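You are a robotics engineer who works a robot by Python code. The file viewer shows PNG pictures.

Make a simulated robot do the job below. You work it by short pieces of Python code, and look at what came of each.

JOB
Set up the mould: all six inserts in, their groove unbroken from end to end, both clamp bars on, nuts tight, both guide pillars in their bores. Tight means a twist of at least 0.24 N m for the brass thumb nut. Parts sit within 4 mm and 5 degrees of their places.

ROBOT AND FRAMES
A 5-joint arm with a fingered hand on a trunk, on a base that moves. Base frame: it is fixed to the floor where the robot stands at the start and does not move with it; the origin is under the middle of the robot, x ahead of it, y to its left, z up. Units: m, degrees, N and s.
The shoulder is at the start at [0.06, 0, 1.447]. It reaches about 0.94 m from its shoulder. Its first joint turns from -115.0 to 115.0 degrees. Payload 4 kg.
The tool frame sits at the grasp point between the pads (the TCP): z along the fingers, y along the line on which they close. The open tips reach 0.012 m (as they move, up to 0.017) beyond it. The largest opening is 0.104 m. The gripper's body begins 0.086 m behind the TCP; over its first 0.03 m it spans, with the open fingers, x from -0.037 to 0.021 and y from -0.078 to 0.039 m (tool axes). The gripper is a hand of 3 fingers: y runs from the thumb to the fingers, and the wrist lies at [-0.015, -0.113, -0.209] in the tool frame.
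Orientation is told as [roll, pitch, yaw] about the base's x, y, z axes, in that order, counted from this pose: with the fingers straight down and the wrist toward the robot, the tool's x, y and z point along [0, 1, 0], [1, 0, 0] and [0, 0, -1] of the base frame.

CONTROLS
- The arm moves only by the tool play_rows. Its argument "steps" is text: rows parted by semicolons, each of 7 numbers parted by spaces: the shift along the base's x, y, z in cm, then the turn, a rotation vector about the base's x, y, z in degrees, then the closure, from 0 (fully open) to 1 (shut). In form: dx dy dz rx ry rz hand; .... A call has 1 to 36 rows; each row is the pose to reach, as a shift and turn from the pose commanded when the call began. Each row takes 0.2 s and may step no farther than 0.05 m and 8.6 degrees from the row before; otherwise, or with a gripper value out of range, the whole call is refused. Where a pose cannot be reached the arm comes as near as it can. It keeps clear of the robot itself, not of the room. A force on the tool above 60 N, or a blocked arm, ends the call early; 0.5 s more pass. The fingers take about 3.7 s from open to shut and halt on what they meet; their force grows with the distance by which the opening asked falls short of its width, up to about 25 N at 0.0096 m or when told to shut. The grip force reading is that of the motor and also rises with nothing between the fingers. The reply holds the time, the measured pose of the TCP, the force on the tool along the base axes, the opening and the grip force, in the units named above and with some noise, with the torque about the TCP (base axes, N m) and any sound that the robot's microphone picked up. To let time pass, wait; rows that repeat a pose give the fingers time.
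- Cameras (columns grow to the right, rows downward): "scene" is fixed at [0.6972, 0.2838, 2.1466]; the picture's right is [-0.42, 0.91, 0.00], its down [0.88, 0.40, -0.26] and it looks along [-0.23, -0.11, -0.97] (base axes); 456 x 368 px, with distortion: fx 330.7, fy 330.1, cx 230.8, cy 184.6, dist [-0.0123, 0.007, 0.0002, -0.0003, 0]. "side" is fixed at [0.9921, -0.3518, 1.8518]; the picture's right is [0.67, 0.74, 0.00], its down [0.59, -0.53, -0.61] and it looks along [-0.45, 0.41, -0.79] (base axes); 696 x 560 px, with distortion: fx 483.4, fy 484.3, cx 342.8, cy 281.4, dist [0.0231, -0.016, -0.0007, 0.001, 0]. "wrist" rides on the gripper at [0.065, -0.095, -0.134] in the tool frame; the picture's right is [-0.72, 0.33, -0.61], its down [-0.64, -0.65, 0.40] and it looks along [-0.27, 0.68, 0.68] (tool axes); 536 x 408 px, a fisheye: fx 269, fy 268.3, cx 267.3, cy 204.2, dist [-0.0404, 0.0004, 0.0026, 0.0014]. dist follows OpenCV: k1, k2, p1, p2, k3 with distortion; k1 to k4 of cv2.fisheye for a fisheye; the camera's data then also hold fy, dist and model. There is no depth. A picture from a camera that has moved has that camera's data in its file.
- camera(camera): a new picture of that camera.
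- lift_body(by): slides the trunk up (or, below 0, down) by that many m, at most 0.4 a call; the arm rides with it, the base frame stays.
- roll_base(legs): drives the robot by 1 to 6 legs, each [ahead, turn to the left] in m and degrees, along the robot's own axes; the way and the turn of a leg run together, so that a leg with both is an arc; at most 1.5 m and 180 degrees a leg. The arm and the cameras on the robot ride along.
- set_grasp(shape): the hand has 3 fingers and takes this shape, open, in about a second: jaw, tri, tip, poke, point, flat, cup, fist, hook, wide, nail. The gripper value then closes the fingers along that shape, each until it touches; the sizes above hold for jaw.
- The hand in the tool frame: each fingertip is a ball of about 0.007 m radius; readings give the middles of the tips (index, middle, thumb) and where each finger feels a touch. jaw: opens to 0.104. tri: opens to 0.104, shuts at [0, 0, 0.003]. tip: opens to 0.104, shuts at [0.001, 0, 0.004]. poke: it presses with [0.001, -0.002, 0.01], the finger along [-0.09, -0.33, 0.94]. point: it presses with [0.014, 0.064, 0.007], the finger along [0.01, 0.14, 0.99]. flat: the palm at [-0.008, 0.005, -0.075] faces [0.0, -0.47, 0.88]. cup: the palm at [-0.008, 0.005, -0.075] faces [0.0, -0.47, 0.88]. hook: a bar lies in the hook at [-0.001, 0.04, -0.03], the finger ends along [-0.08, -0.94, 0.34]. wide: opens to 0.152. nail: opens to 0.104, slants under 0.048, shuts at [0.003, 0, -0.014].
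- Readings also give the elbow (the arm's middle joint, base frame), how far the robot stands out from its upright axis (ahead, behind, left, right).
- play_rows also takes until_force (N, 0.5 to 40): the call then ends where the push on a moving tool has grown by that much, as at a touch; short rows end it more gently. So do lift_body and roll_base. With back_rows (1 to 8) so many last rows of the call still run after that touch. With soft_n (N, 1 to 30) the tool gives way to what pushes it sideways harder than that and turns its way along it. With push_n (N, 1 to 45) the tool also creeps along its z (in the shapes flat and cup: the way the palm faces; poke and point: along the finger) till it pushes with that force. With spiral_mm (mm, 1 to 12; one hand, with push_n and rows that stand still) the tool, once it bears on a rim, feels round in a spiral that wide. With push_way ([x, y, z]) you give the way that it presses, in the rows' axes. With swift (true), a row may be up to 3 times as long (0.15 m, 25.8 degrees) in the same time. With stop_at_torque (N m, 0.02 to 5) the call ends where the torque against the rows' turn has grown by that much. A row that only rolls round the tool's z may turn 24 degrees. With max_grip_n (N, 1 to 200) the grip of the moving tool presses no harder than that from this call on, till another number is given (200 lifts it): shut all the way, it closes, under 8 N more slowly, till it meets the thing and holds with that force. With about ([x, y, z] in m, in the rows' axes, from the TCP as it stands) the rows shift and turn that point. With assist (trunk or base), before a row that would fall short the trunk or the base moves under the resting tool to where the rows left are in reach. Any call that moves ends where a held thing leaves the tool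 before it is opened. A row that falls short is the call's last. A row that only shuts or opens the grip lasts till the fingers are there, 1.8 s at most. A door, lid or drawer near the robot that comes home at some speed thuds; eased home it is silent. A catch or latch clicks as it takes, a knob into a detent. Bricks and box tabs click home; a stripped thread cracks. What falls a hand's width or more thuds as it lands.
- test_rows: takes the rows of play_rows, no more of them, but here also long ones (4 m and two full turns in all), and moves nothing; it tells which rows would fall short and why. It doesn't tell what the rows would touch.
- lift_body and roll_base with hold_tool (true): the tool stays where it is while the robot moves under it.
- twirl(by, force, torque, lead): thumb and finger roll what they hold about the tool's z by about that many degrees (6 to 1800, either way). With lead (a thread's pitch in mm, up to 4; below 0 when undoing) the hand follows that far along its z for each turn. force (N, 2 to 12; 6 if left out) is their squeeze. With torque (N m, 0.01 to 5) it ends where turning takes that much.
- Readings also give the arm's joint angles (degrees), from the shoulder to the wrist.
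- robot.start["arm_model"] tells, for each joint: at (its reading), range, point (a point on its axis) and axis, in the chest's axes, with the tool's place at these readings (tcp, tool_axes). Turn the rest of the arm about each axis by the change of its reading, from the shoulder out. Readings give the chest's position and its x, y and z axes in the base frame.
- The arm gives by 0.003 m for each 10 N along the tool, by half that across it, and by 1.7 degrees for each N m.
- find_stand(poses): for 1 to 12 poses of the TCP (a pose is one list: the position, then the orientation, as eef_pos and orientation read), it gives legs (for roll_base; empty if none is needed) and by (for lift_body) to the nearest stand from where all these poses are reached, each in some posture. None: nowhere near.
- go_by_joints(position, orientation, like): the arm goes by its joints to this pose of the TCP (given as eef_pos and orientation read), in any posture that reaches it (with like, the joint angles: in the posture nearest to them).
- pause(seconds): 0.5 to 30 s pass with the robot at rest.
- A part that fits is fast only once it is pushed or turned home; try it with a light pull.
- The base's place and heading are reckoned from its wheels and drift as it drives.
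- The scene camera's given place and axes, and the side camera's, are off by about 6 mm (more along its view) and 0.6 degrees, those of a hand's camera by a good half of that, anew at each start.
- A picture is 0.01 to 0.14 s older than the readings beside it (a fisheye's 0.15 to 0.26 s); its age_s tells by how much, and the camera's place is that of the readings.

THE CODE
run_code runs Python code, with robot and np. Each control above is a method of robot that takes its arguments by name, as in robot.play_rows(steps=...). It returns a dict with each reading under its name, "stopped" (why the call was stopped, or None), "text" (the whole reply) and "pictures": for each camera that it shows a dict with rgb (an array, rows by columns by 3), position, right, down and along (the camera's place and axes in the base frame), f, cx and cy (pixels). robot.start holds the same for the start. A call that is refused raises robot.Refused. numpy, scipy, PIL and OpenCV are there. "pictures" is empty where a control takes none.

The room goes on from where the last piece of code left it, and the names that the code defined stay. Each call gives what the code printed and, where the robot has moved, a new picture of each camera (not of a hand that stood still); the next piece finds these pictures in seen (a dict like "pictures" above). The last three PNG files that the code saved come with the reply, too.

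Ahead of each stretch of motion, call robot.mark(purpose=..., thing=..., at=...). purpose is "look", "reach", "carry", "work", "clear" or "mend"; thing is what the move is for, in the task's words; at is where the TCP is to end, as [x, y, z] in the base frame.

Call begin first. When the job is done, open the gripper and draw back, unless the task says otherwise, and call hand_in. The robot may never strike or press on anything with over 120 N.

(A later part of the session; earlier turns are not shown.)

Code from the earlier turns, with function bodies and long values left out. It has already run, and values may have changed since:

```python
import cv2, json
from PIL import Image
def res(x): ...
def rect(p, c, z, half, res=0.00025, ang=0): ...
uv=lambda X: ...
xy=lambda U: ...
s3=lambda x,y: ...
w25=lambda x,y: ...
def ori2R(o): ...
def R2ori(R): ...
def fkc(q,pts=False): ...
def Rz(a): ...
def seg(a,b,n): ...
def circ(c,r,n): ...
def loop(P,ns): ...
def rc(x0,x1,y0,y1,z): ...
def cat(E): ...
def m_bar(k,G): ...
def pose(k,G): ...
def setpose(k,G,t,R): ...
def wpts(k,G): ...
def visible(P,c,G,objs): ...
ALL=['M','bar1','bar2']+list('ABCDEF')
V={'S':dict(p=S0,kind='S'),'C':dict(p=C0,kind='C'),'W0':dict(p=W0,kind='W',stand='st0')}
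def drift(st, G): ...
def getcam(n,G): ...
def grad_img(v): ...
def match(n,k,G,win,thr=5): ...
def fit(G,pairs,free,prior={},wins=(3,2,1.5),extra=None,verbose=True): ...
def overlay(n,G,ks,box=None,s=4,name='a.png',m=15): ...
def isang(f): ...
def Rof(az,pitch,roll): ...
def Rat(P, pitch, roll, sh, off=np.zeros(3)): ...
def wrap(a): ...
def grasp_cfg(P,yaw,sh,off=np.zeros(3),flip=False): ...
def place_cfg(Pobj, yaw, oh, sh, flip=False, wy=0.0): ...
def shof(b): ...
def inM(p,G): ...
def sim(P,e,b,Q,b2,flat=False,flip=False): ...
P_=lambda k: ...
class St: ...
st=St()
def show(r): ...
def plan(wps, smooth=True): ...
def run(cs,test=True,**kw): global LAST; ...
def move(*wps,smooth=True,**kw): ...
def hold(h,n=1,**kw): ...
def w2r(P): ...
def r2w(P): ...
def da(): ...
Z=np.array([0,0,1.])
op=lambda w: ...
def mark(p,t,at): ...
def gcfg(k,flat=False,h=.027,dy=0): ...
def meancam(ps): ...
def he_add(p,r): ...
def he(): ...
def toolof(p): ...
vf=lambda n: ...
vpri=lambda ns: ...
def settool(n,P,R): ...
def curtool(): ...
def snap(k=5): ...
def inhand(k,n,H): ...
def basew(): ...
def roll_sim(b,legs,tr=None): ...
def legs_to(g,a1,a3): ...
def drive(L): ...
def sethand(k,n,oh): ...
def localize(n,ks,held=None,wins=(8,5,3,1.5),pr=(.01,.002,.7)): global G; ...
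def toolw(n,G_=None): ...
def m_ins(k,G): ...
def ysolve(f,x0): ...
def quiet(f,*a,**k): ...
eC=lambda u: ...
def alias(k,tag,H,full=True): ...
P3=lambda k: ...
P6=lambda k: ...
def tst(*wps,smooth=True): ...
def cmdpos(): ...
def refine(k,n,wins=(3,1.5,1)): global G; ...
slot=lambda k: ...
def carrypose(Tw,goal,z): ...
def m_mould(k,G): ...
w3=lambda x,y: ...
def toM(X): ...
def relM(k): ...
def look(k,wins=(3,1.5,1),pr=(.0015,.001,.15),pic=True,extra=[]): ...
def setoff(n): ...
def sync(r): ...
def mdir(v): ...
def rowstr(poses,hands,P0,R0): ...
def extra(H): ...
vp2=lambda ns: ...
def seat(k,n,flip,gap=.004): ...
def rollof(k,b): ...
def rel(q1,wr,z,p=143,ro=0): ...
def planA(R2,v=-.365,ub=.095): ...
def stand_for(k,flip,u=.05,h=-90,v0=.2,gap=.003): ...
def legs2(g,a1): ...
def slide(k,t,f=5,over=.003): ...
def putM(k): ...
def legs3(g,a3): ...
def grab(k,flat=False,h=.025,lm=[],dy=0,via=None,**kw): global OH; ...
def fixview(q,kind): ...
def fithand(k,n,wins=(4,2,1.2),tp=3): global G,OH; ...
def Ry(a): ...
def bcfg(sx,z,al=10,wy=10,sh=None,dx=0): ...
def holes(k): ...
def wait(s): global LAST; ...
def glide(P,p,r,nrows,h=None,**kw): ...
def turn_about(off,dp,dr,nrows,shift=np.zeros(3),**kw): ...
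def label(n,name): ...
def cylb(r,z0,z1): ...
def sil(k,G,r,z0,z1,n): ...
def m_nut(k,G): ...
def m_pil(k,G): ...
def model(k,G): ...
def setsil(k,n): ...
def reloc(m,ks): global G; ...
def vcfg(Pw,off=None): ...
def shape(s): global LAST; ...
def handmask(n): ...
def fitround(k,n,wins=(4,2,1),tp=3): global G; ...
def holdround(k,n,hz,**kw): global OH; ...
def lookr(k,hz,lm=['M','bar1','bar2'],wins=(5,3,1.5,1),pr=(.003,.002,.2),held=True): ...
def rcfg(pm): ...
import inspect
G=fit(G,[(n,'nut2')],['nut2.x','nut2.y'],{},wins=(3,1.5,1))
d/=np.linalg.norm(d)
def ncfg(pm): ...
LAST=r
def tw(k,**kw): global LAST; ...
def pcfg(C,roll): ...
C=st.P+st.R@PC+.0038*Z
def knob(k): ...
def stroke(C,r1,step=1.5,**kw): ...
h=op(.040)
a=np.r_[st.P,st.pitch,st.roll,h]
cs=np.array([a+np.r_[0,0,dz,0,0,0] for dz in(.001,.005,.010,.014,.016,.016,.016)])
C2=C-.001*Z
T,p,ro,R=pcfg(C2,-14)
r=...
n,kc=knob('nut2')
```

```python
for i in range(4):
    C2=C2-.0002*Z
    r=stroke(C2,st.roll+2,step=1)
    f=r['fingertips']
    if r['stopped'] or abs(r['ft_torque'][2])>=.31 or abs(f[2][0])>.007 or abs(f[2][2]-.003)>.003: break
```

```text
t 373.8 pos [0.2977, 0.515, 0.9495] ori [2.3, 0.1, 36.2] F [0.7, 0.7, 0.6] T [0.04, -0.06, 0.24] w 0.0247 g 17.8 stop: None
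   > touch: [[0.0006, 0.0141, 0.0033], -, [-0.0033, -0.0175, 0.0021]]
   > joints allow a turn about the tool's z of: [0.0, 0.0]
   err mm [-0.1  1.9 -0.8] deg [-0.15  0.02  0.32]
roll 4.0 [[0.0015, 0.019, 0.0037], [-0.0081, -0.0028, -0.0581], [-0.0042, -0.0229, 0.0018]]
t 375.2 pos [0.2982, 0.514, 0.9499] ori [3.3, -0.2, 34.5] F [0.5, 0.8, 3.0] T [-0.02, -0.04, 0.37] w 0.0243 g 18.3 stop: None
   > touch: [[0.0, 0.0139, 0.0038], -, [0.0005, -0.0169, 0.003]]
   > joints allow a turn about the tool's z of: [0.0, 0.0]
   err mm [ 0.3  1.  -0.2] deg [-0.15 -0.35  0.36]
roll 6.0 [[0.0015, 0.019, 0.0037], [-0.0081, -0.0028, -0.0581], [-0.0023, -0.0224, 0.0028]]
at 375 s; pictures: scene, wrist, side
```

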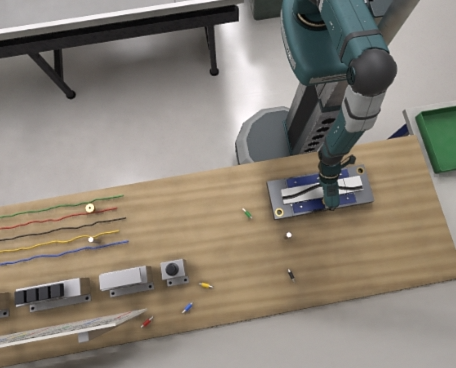

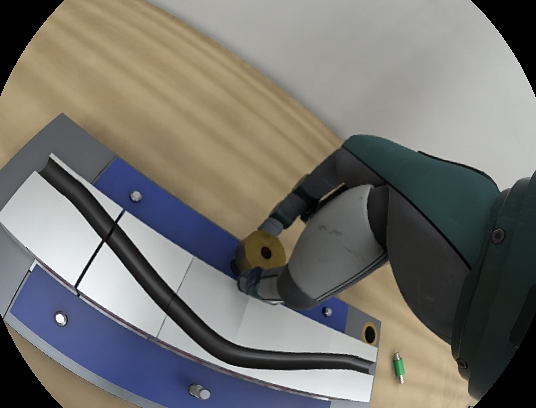

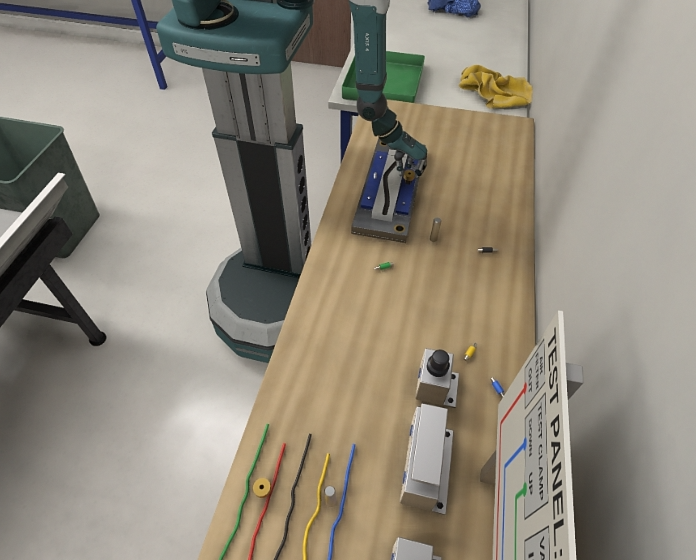

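```python
wait(.5); print(LAST['fingertips'])
if LAST['ft_torque'][2]>=.29:
    mark('clear','thumb nut',st.P+.1*Z); r=hold(op(.042),1); print(r['fingertips'])
```

```text
t 375.7 pos [0.2983, 0.5138, 0.9499] ori [3.3, -0.2, 34.5] F [1.0, 1.1, 2.7] T [0.0, -0.01, 0.35] w 0.0238 g 18.0 stop: None
   > mean force: [0.8, 0.63, 2.48]
   > touch: [[-0.0003, 0.0148, 0.0043], -, [0.0007, -0.0167, 0.0033]]
[[0.0015, 0.019, 0.0037], [-0.0081, -0.0028, -0.0581], [-0.0023, -0.0224, 0.0028]]
t 377.6 pos [0.2993, 0.513, 0.9499] ori [3.6, -0.1, 34.0] F [0.3, -0.2, 0.4] T [0.0, -0.01, -0.01] w 0.0424 g 0.1 stop: None
   > mean force: [0.27, 0.31, 0.61]
   > joints allow a turn about the tool's z of: [0.0, 0.0]
   err mm [ 1.4  0.  -0.2] deg [ 0.04 -0.09 -0.14]
[[0.0008, 0.0277, 0.0045], [-0.009, -0.0031, -0.047], [-0.0006, -0.0283, 0.0035]]
at 378 s; pictures: scene, wrist, side
```

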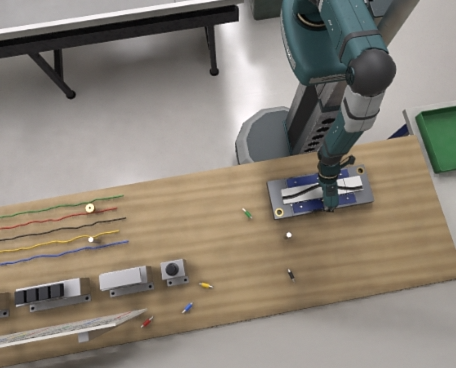

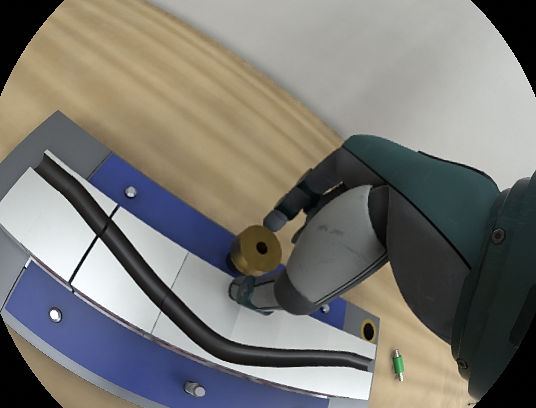

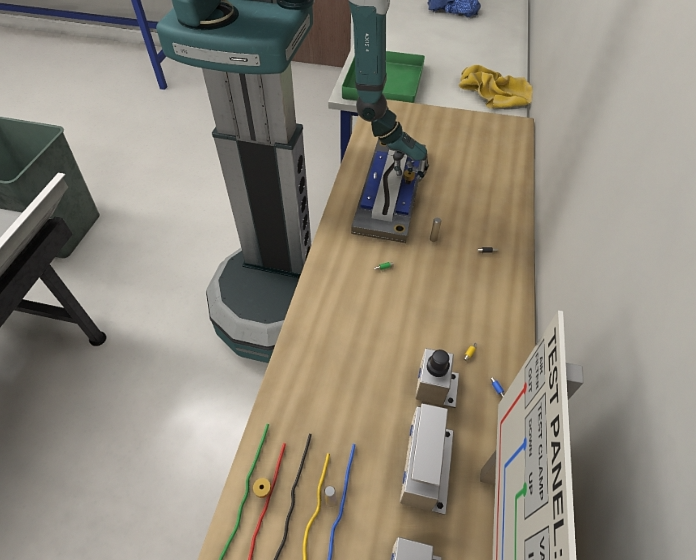

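```python
for k,p in(('nut1',(.713,-.300)),('pil1',(.811,-.217)),('pil2',(.499,.419))): G[k+'.x'],G[k+'.y']=p; G[k+'.a']=0.
ims=[]
for k in('nut1','pil1','pil2'):
    for v in('S','C'):
        setsil(k,v); H=fit(G,[(v,k)],[k+'.x',k+'.y'],wins=(2,1.5,1)); G0=G; G=H; overlay(v,G,[k],k,name='t.png',m=14); G=G0 if v=='C' else H
        ims.append(np.array(Image.open('t.png').resize((480,480))))
Image.fromarray(np.vstack([np.hstack(ims[0::2]),np.hstack(ims[1::2])])).save('t.png')
```

```text
n 136 med 0.147 | nut1.x=715.39(0.19), nut1.y=-300.10(0.16)
n 138 med 0.262 | nut1.x=715.64(0.36), nut1.y=-299.91(0.43)
n 86 med 0.363 | pil1.x=811.62(0.31), pil1.y=-217.00(0.30)
n 93 med 0.251 | pil1.x=812.93(0.38), pil1.y=-218.54(0.59)
n 90 med 0.372 | pil2.x=497.26(0.47), pil2.y=420.95(0.63)
n 90 med 0.306 | pil2.x=498.18(0.54), pil2.y=418.16(0.50)
at 378 s; pictures: t.png
```

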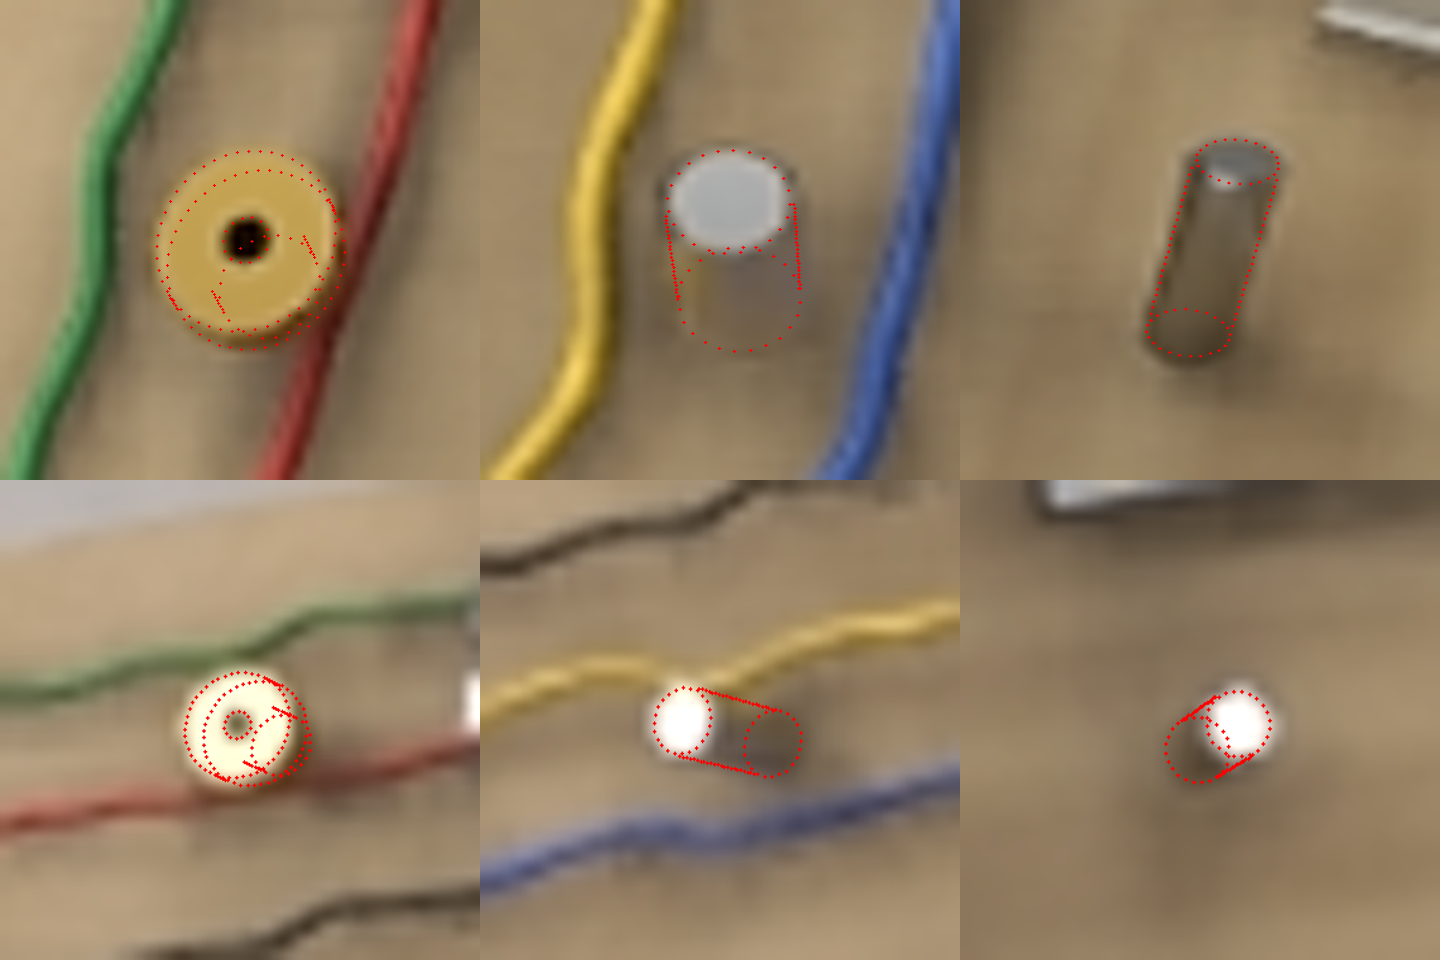

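```python
setpose('nut2',G,inM([G['sx'],0,.0106],G),np.eye(3))
g=np.array([.042,-.100,-42.]); L=legs3(g,.03); tr=[]; roll_sim(basew(),L,tr); print(np.array(tr)[:,0].min(),np.array(tr)[:,0].max())
mark('clear','thumb nut',st.P+.075*Z)
r=move((st.P+.025*Z,None,None,None,.1),(st.P+.075*Z,143,0,op(.048),.15))
mark('reach','thumb nut',w2r(P_('nut1')+.028*Z))
r=drive(L)
n=snap(); localize(n,['M','bar1','bar2'],wins=(14,10,6,3,1.5),pr=(.015,.002,1)); overlay(n,G,['M','bar1','bar2','pil2'],s=2)
```

```text
[[0.3407, -2.0], [0.03, 51.2]] [  0.042   -0.1    -41.9962]
0.030898839326908175 0.04363379025600194
t 379.0 pos [0.2991, 0.5131, 1.026] ori [0.0, 0.0, 39.2] F [-0.6, 0.4, 0.1] T [-0.01, -0.01, 0.04] w 0.0471 g 0.1 stop: None
   > joints allow a turn about the tool's z of: [0.0, 0.0]
   err mm [1.2 0.1 0.9] deg [ 0.    0.   -0.14]
t 383.5 pos [0.167, 0.4476, 1.0258] ori [0.1, 0.1, 89.0] F [-0.1, -0.4, -0.4] T [0.01, -0.01, 0.03] w 0.0471 g 0.0 stop: None
base [  0.043   -0.1032 -41.4962] [-90.6, 57.8, 0.0, 113.5, 0.0, -28.2, 0.1]
n 409 med 0.244 | st13x=30.03(0.66), st13y=-19.20(0.75), st13z=-0.78(0.61), st13a=-5.30(0.14), W89_x=0.01(0.50), W89_y=-0.00(0.50), W89_z=-0.05(0.49), W89_rx=0.11(0.09), W89_ry=0.05(0.08), W89_rz=-0.01(0.12)
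at 384 s; pictures: scene, wrist, side, a.png
```

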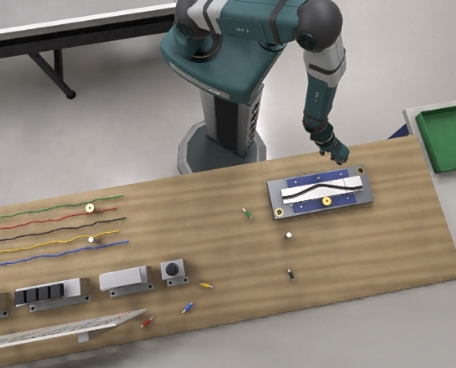

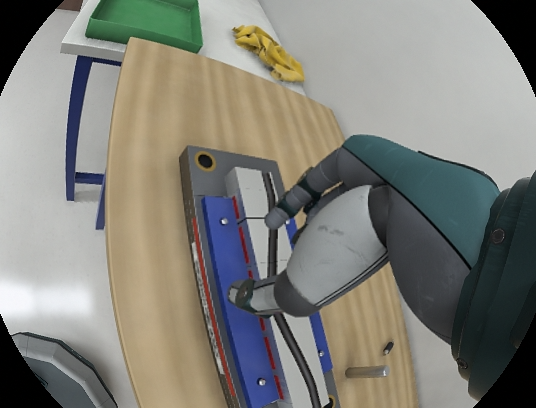

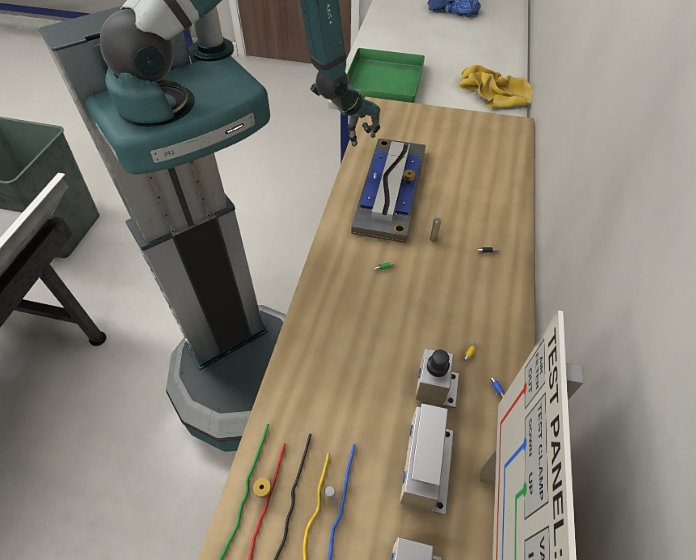

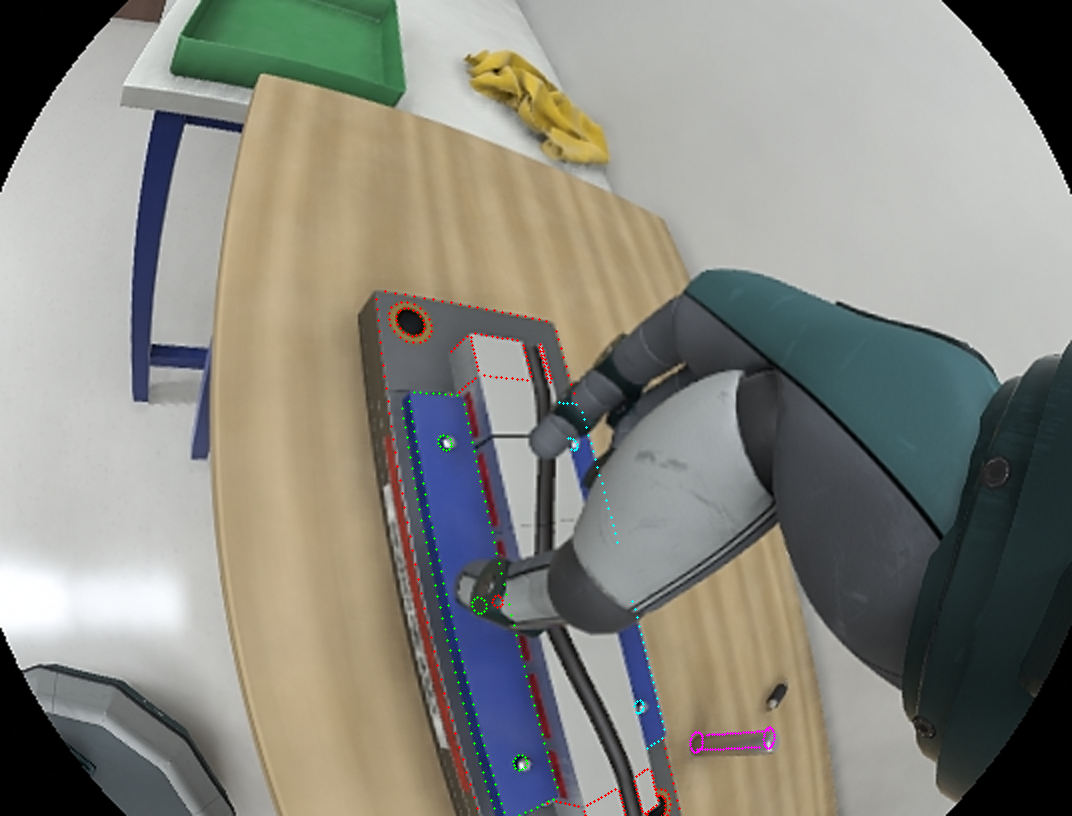

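```python
def W(u,v,z): return w2r(np.r_[xy([u,v])[:2],z])
st.off=np.zeros(3); T=vcfg(P_('nut1')+.0258*Z); mark('reach','thumb nut',T); print(uv(r2w(st.P)),uv(r2w(W(.5,0,1))))
d=(W(.5,-.3,0)-T)*[1,1,0]; d/=np.linalg.norm(d)
r=move((W(.5,0,1.02),143,0,None,.22),(W(.5,-.3,1.0),143,0,None,.22),(T+.045*Z+.02*d,143,0,None,.22),(T+.022*Z,143,0,None,.07))
ALL+=['nut1','pil1','pil2']
n=snap(); setsil('nut1',n); setsil('pil1',n); overlay(n,G,['nut1','pil1'],s=2); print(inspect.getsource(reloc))
```

```text
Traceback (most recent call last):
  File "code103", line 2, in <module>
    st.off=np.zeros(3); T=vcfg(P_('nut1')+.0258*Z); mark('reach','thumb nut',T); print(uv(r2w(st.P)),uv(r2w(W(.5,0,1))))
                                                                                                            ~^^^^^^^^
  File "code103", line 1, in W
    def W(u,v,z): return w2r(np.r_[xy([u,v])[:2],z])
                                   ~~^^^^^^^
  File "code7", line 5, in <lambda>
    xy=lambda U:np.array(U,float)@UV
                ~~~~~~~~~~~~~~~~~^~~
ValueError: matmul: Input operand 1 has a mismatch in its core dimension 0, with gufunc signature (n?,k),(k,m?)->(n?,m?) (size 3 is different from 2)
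at 384 s; pictures: none, as the robot has not moved
```

```python
def W(u,v,z): return w2r(xy([u,v,z]))
print(uv(r2w(st.P)),uv(r2w(W(.5,0,1))))
d=(W(.5,-.3,0)-T)*[1,1,0]; d/=np.linalg.norm(d)
r=move((W(.5,0,1.02),143,0,None,.22),(W(.5,-.3,1.0),143,0,None,.22),(T+.045*Z+.02*d,143,0,None,.22),(T+.022*Z,143,0,None,.07))
ALL+=['nut1','pil1','pil2']
n=snap(); setsil('nut1',n); setsil('pil1',n); overlay(n,G,['nut1','pil1'],s=2)
```

```text
[0.4131 0.2488 1.0256] [ 0.5 -0.   1. ]
t 389.0 pos [0.7548, -0.2417, 0.9329] ori [0.0, -0.1, -18.7] F [-0.4, 0.3, -0.4] T [0.0, 0.0, 0.0] w 0.0471 g 0.0 stop: None
   > joints allow a turn about the tool's z of: [0.0, 0.0]
   err mm [0.4 0.5 0.3] deg [-0.03 -0.09  0.03]
at 389 s; pictures: scene, wrist, side, a.png
```

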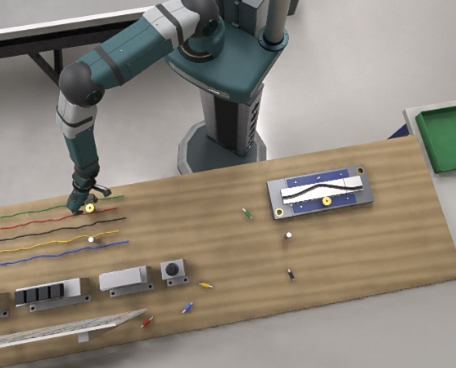

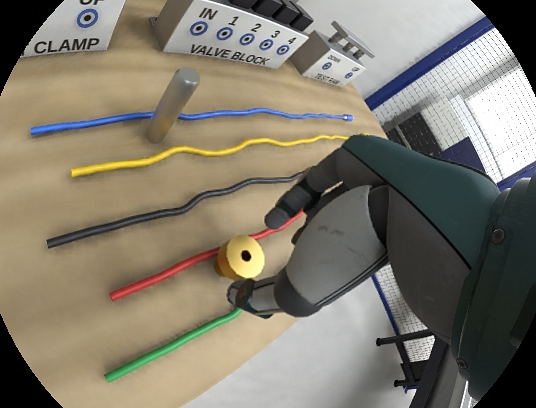

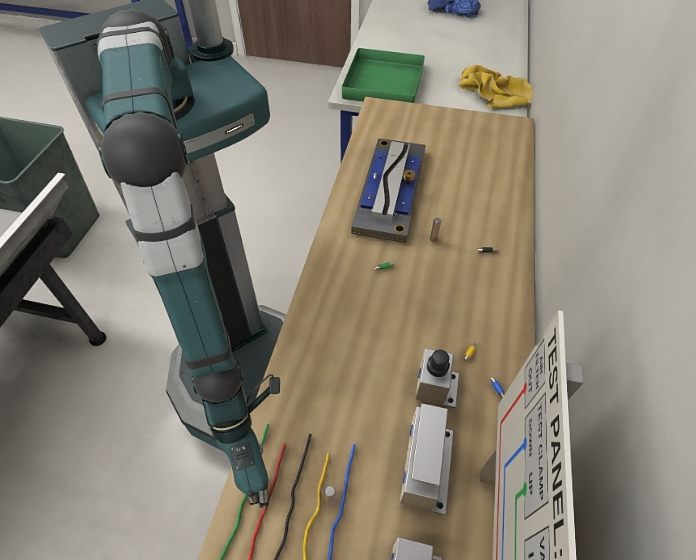

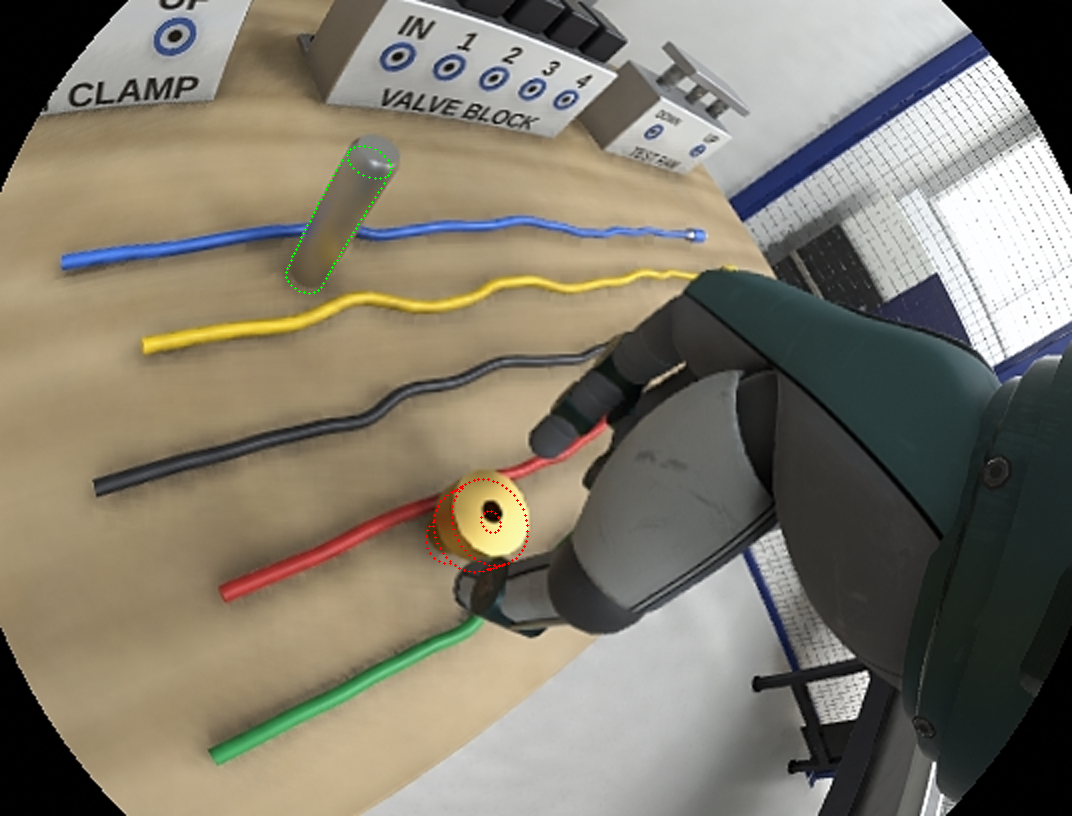

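```python
n90=n
for w in (7,4,2,1):
    setsil('nut1',n); G=fit(G,[(n,'nut1')],['nut1.x','nut1.y'],wins=(w,),verbose=w==1)
G['nut1.z']=G['zt']; G['nut1.rx']=G['nut1.ry']=0; fitround('nut1',n,wins=(1.5,1),tp=.1)
for w in (7,4,2):
    setsil('pil1',n); G=fit(G,[(n,'pil1')],['pil1.x','pil1.y'],wins=(w,),verbose=w==2)
overlay(n,G,['nut1'],'nut1',m=25); overlay(n,G,['pil1'],'pil1',name='b.png',m=15)
Image.fromarray(cv2.resize(V[n]['p']['rgb'][55:155,130:215],None,fx=10,fy=10,interpolation=cv2.INTER_CUBIC)).save('c.png')
```

```text
n 95 med 0.133 | nut1.x=719.18(0.09), nut1.y=-300.39(0.09)
n 92 med 0.135 | nut1.x=718.60(0.27), nut1.y=-299.50(0.39), nut1.z=883.89(0.63), nut1.rx=-0.01(0.10), nut1.ry=-0.01(0.10)
n 72 med 0.393 | pil1.x=803.08(0.45), pil1.y=-216.75(0.10)
at 389 s; pictures: a.png, b.png, c.png
```

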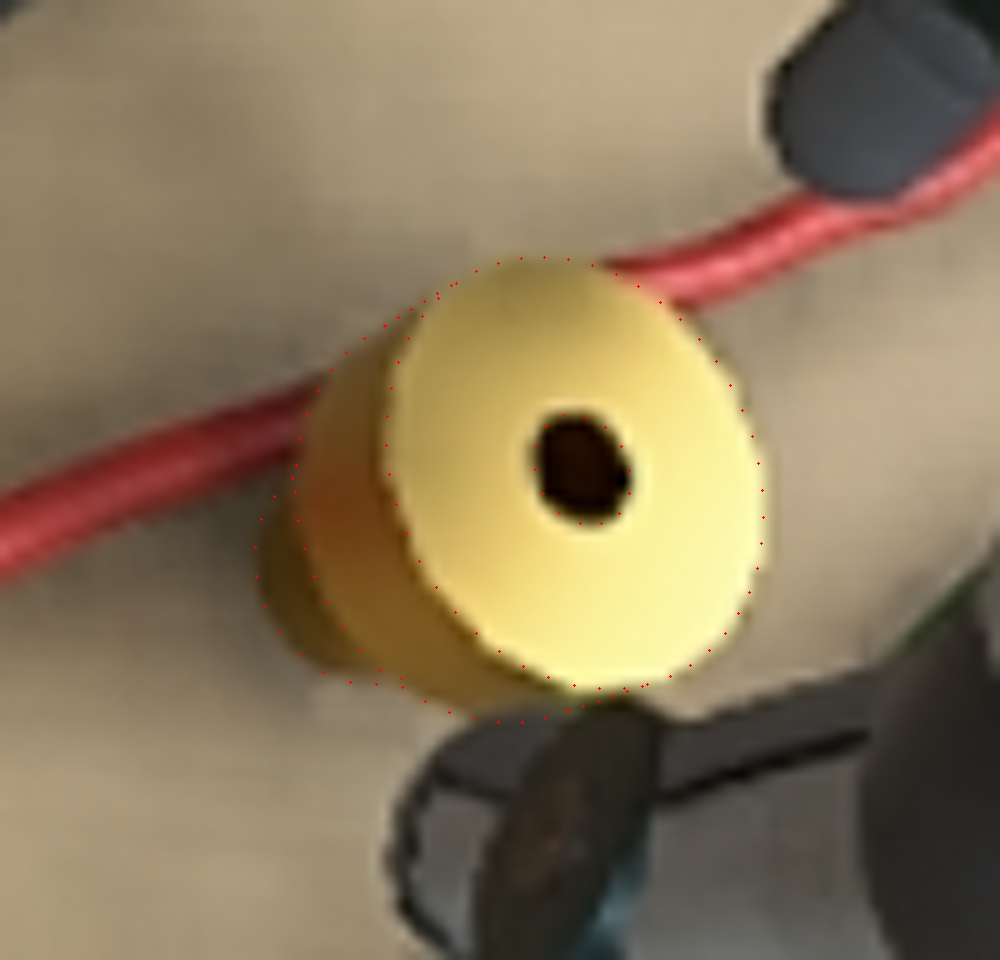

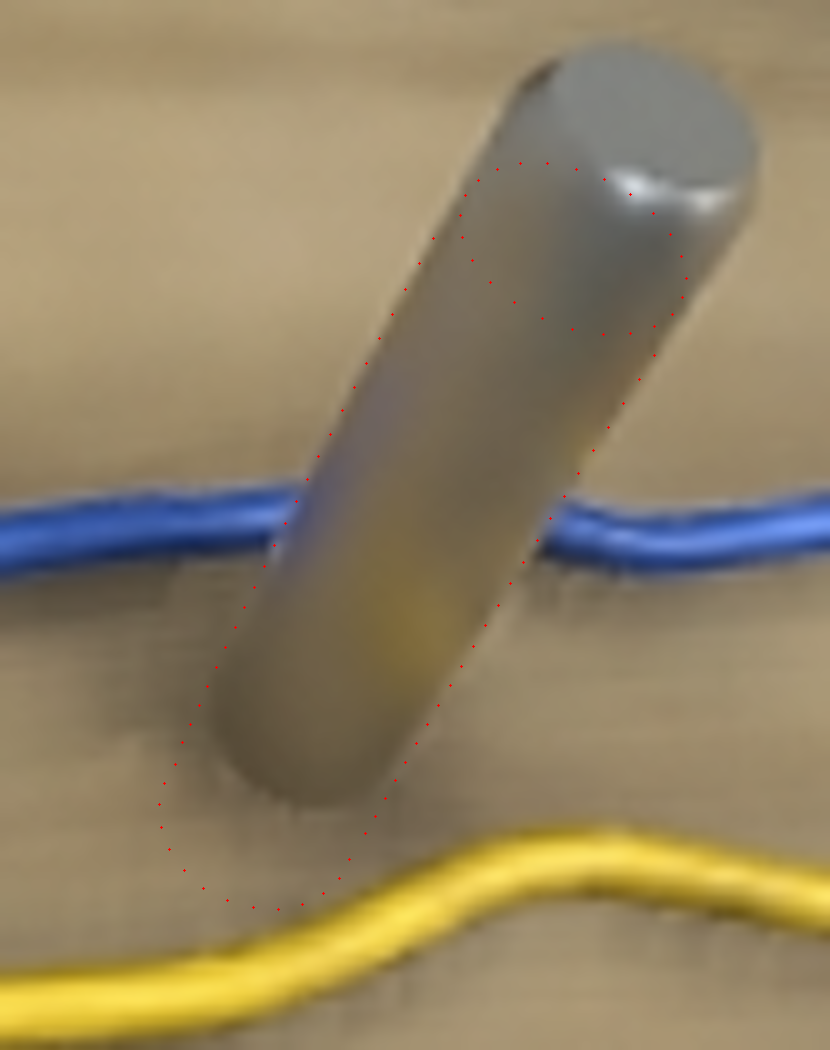

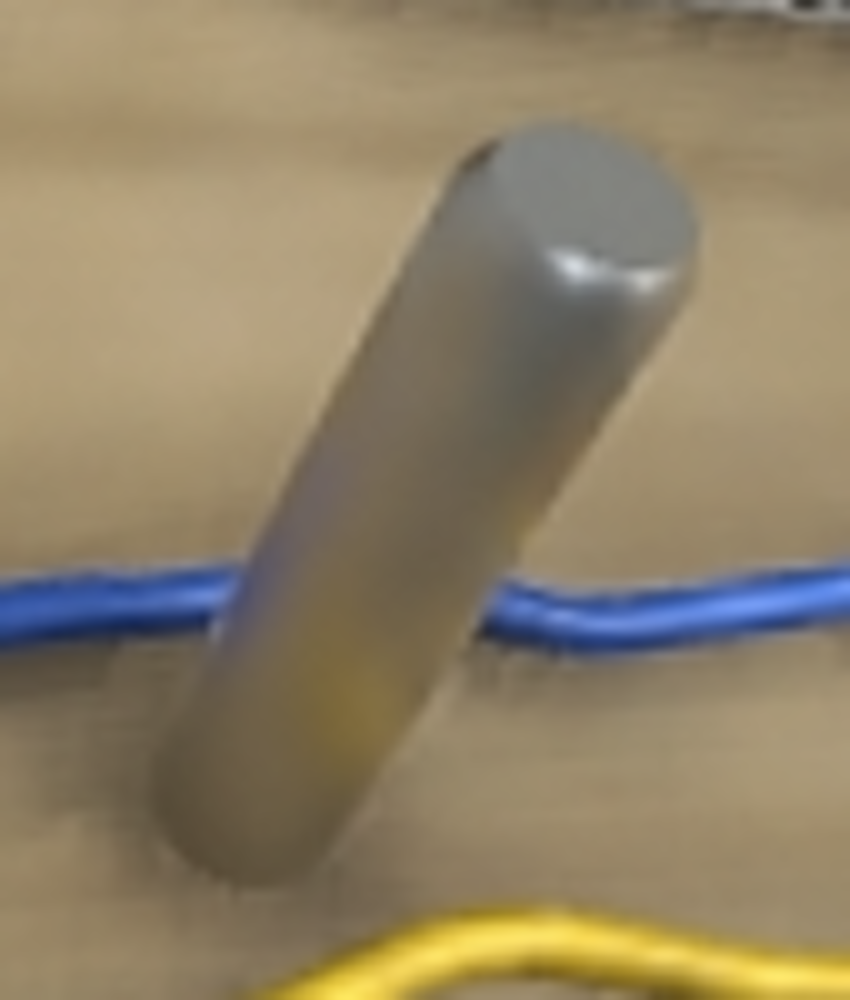

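```python
G['pil1.x'],G['pil1.y']=.8155,-.217
setoff(n); T=vcfg(P_('nut1')+.0258*Z,np.array([0,-.0012,.0014]))+st.off; print(P_('nut1'),(T-st.P)*1e3); mark('reach','thumb nut',T)
r=move((T+.013*Z,143,0,None,.04),(T,143,0,None,.04))
n=snap(); fitround('nut1',n,wins=(5,3,1.5,1),tp=.1); oh=inhand('nut1',n,G); kc=oh[0]+oh[1]@[0,0,.0258]; print(kc*1e3); n91=n
assert abs(kc[0])<.0015 and abs(kc[1]+.001)<.0025 and abs(kc[2]-.0014)<.0025
r=hold(1,2,max_grip_n=12); print(r['fingertips'])
n=snap(); OH=inhand('nut1',n,G); holdround('nut1',n,.0258); overlay(n,G,['nut1'],'nut1',name='a.png',m=70)
```

```text
off [-0.2 -0.3 -0.2]
[ 0.7186 -0.2995  0.8839] [  2.6548   1.2693 -20.8566]
t 390.5 pos [0.7597, -0.2414, 0.9104] ori [0.2, 0.0, -18.6] F [-0.3, 0.6, 0.3] T [-0.01, -0.03, -0.04] w 0.0471 g 0.0 stop: None
   > joints allow a turn about the tool's z of: [0.0, 0.0]
   err mm [ 2.6 -0.5 -1.3] deg [ 0.19 -0.06 -0.06]
n 89 med 0.235 | nut1.x=718.47(0.29), nut1.y=-299.75(0.41), nut1.z=882.71(0.61), nut1.rx=-0.00(0.10), nut1.ry=-0.00(0.10)
[-0.1838 -2.4424  1.7593]
t 392.4 pos [0.7594, -0.2417, 0.9109] ori [0.1, 0.0, -18.6] F [-0.4, -0.7, 0.1] T [0.0, 0.0, -0.05] w 0.026 g 12.3 stop: None
   > mean force: [0.0, 0.15, 0.2]
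   > touch: [[0.0002, 0.0128, 0.0044], -, [-0.0012, -0.0182, 0.0031]]
   > joints allow a turn about the tool's z of: [0.0, 0.0]
   err mm [ 2.3 -0.8 -0.8] deg [ 0.09 -0.03 -0.06]
[[0.0002, 0.0172, 0.0026], [-0.0081, -0.0033, -0.0545], [0.0004, -0.0233, 0.0033]]
n 65 med 0.205 | nut1.x=716.94(0.60), nut1.y=-299.35(0.58), nut1.z=884.28(0.71), nut1.rx=-0.29(0.62), nut1.ry=0.14(0.90)
grip point in hand [-0.09 -3.9   0.44] axis [0.37 0.01]
at 392 s; pictures: scene, wrist, side, a.png
```

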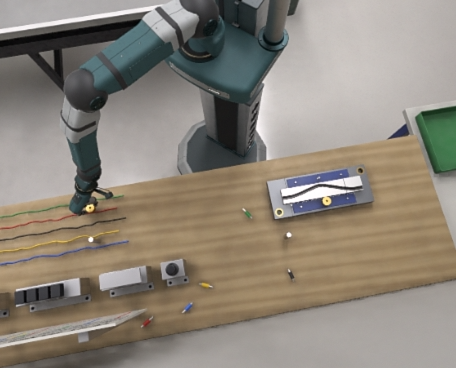

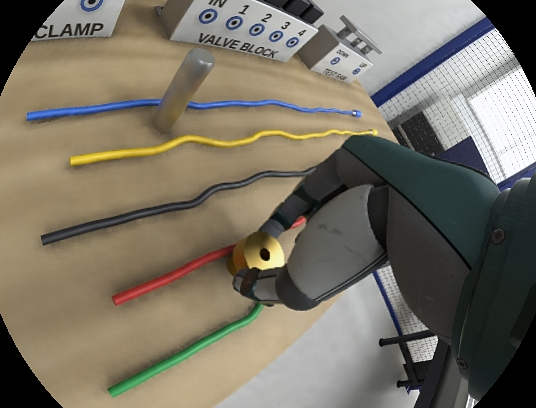

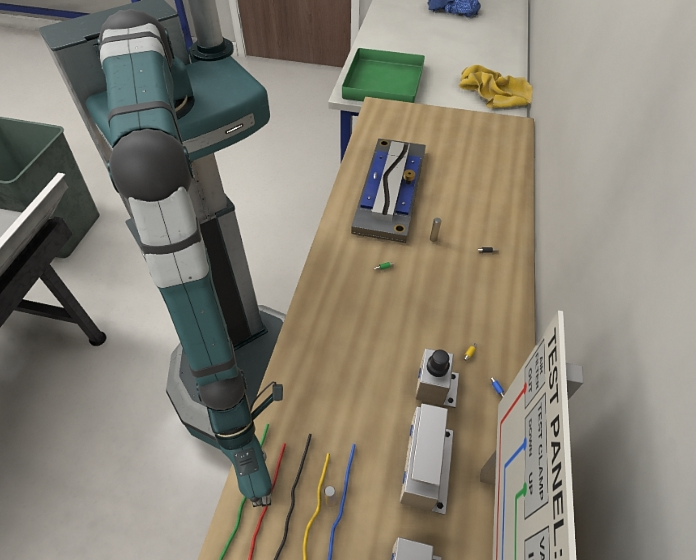

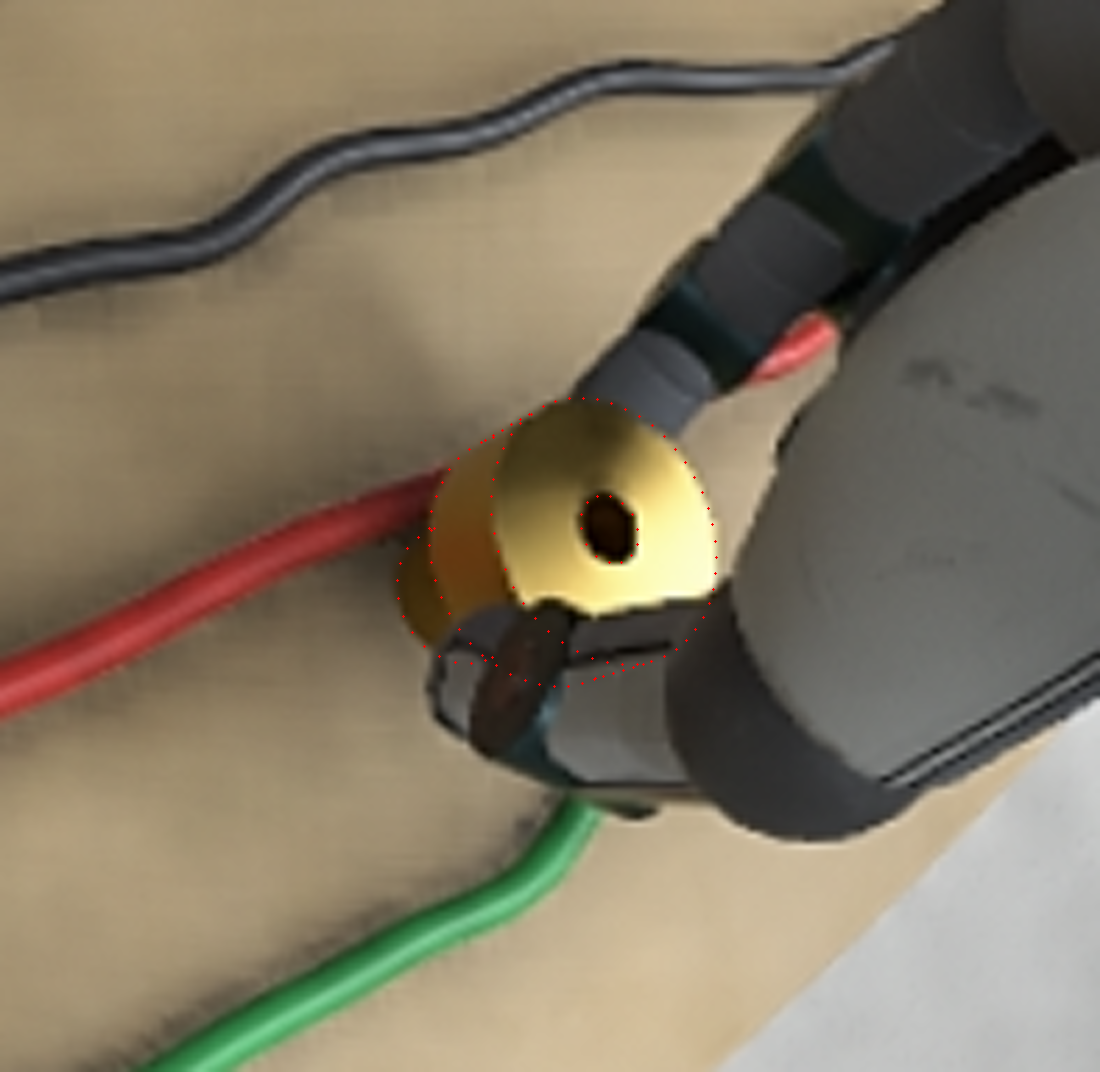

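```python
st.off=np.zeros(3); T=ncfg([-G['sx'],0,G['sh']]); mark('carry','thumb nut',T-.01*Z)
d0=(W(.5,-.3,0)-st.P)*[1,1,0]; d0/=np.linalg.norm(d0); d=(W(.5,0,0)-T)*[1,1,0]; d/=np.linalg.norm(d)
r=move((st.P+.025*Z,143,0,None,.08),(st.P+.06*Z+.04*d0,143,0,None,.2),(W(.5,-.3,1.0),143,0,None,.22),(W(.5,0,1.01),143,0,None,.22),(T+.03*Z+.015*d,143,0,None,.2),(T+.015*Z,143,0,None,.06),(T+.008*Z,143,0,None,.025))
n,pm,a=lookr('nut1',.0258)
```

```text
t 398.5 pos [0.2178, 0.4592, 0.9729] ori [0.1, 0.2, 83.5] F [-0.5, 0.0, -0.7] T [0.0, -0.02, -0.01] w 0.0251 g 12.3 stop: None
   > touch: [[-0.0004, 0.0147, 0.0043], -, [-0.0004, -0.0167, 0.0026]]
   > joints allow a turn about the tool's z of: [0.0, 0.0]
   err mm [ 0.   1.2 -0.2] deg [-0.19  0.12 -0.07]
n 427 med 0.241 | st13x=29.46(0.57), st13y=-19.81(0.61), st13z=-0.89(0.54), st13a=-5.29(0.11), W93_x=-0.02(0.49), W93_y=-0.02(0.49), W93_z=-0.06(0.49), W93_rx=0.14(0.06), W93_ry=0.10(0.06), W93_rz=-0.00(0.10)
n 66 med 0.145 | nut1.x=245.31(0.46), nut1.y=442.60(0.70), nut1.z=945.16(0.79), nut1.rx=1.07(0.52), nut1.ry=0.12(0.86)
grip point in hand [-0.15 -3.12  1.16] axis [-0.75  0.56]
nut1 bottom in mould [-48.37   1.41  33.48] lean [ 1.03 -0.3 ]
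at 398 s; pictures: scene, wrist, side, a.png
```

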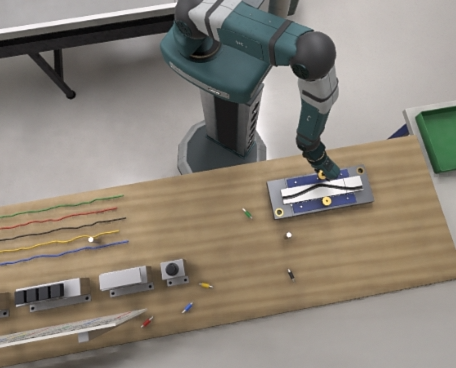

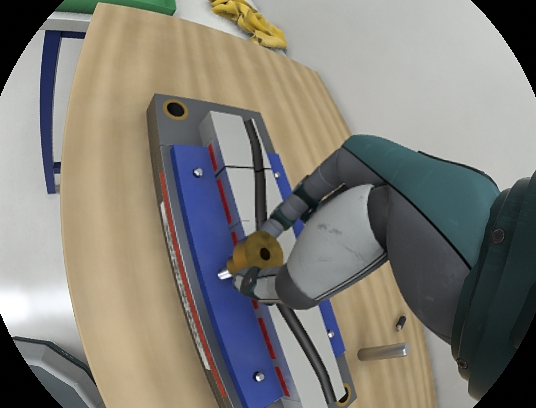

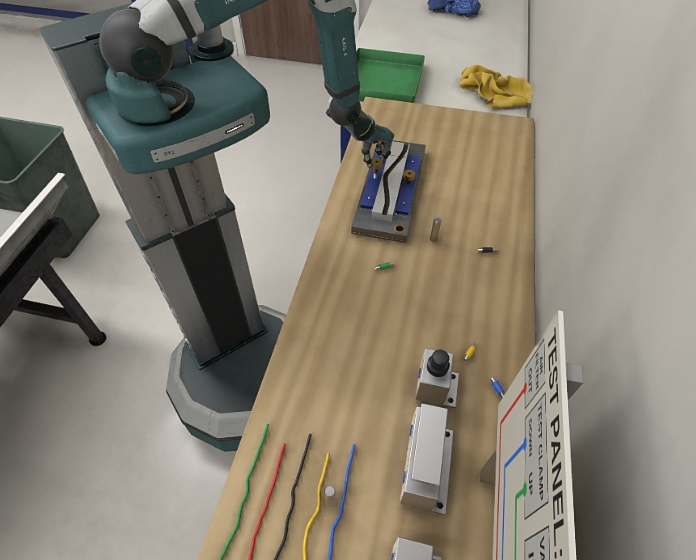

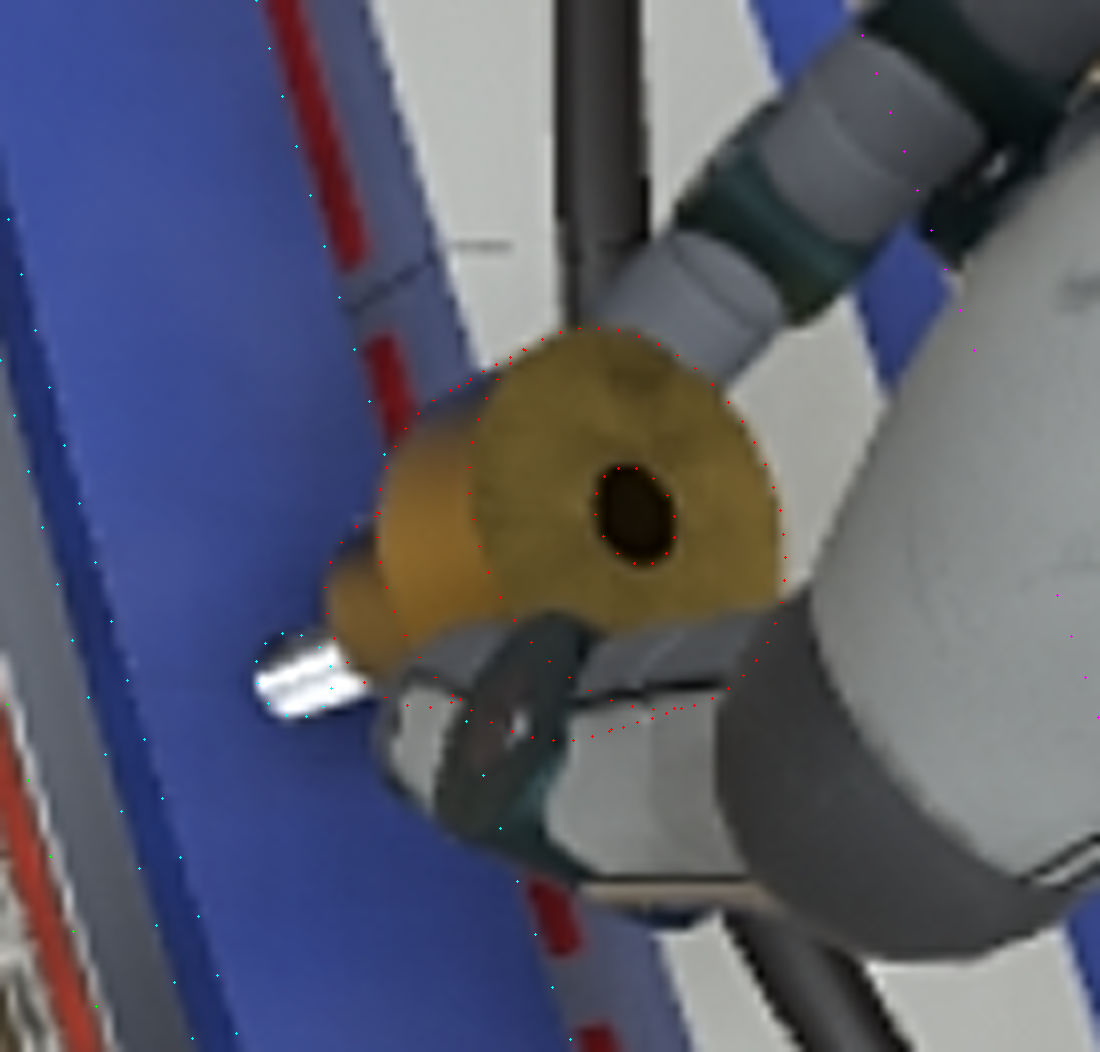

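```python
setoff(n); T=ncfg([-G['sx'],-.0003,G['sh']+.0015]); print((T-st.P)*1e3)
r=move((T,143,0,None,.02))
n,pm,a=lookr('nut1',.0258)
e=np.array([-G['sx'],-.0003])-pm[:2]; print(e*1e3)
if np.hypot(*e)<.0012:
    P0=st.P.copy(); c=mdir(np.r_[e,0])
    r=move((st.P-.001*Z+c,143,0,None,.007),(st.P-.015*Z+c,143,0,None,.008),smooth=False,until_force=3); print((st.P-P0)*1e3)
    n,pm,a=lookr('nut1',.0258)
```

```text
off [ 0.3 -0.9  0.1]
[ 1.3491 -1.0125 -5.5616]
t 399.5 pos [0.2196, 0.4573, 0.9666] ori [0.0, 0.2, 83.5] F [-0.9, -0.5, -1.9] T [0.01, 0.02, -0.01] w 0.0251 g 12.4 stop: None
   > touch: [[-0.0002, 0.0143, 0.0038], -, [-0.0002, -0.0172, 0.0016]]
   > joints allow a turn about the tool's z of: [0.0, 0.0]
   err mm [ 0.5  0.3 -1. ] deg [-0.2   0.02  0.09]
n 422 med 0.245 | st13x=29.28(0.57), st13y=-19.25(0.61), st13z=0.46(0.55), st13a=-5.23(0.11), W94_x=-0.00(0.49), W94_y=0.02(0.49), W94_z=0.03(0.49), W94_rx=0.12(0.07), W94_ry=0.10(0.06), W94_rz=0.02(0.10)
n 65 med 0.186 | nut1.x=246.98(0.52), nut1.y=442.16(0.66), nut1.z=940.00(0.78), nut1.rx=0.85(0.58), nut1.ry=-0.28(0.84)
grip point in hand [-0.43 -2.6   1.8 ] axis [-0.77  0.09]
nut1 bottom in mould [-47.26   0.09  28.32] lean [ 0.67 -0.59]
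[-0.6966 -0.3873]
t 402.0 pos [0.2177, 0.4566, 0.957] ori [0.0, 0.2, 83.5] F [-0.1, -0.1, -0.5] T [0.0, 0.0, 0.02] w 0.0251 g 12.6 stop: stopped in row 10: the force on the tool changed by as much as was asked; the commanded pose now lies on the row's line, as far along as the tool got
   > touch: [[0.0001, 0.0124, 0.0038], -, [-0.0004, -0.0175, 0.0029]]
   > joints allow a turn about the tool's z of: [0.0, 0.0]
   > stopped in row 10: the force on the tool changed by as much as was asked; the commanded pose now lies on the row's line, as far along as the tool got
[  0.1948  -0.4686 -12.3402]
n 407 med 0.255 | st13x=29.31(0.57), st13y=-19.46(0.62), st13z=-0.88(0.54), st13a=-5.20(0.11), W95_x=0.00(0.49), W95_y=-0.01(0.49), W95_z=-0.06(0.49), W95_rx=0.12(0.07), W95_ry=0.08(0.06), W95_rz=0.01(0.10)
n 62 med 0.227 | nut1.x=246.33(0.58), nut1.y=440.77(0.82), nut1.z=928.58(0.90), nut1.rx=-0.11(0.64), nut1.ry=0.08(0.99)
grip point in hand [-0.23 -3.16  0.84] axis [ 0.24 -0.05]
nut1 bottom in mould [-48.6   -0.68  16.9 ] lean [-0.07  0.11]
at 402 s; pictures: scene, wrist, side, a.png
```

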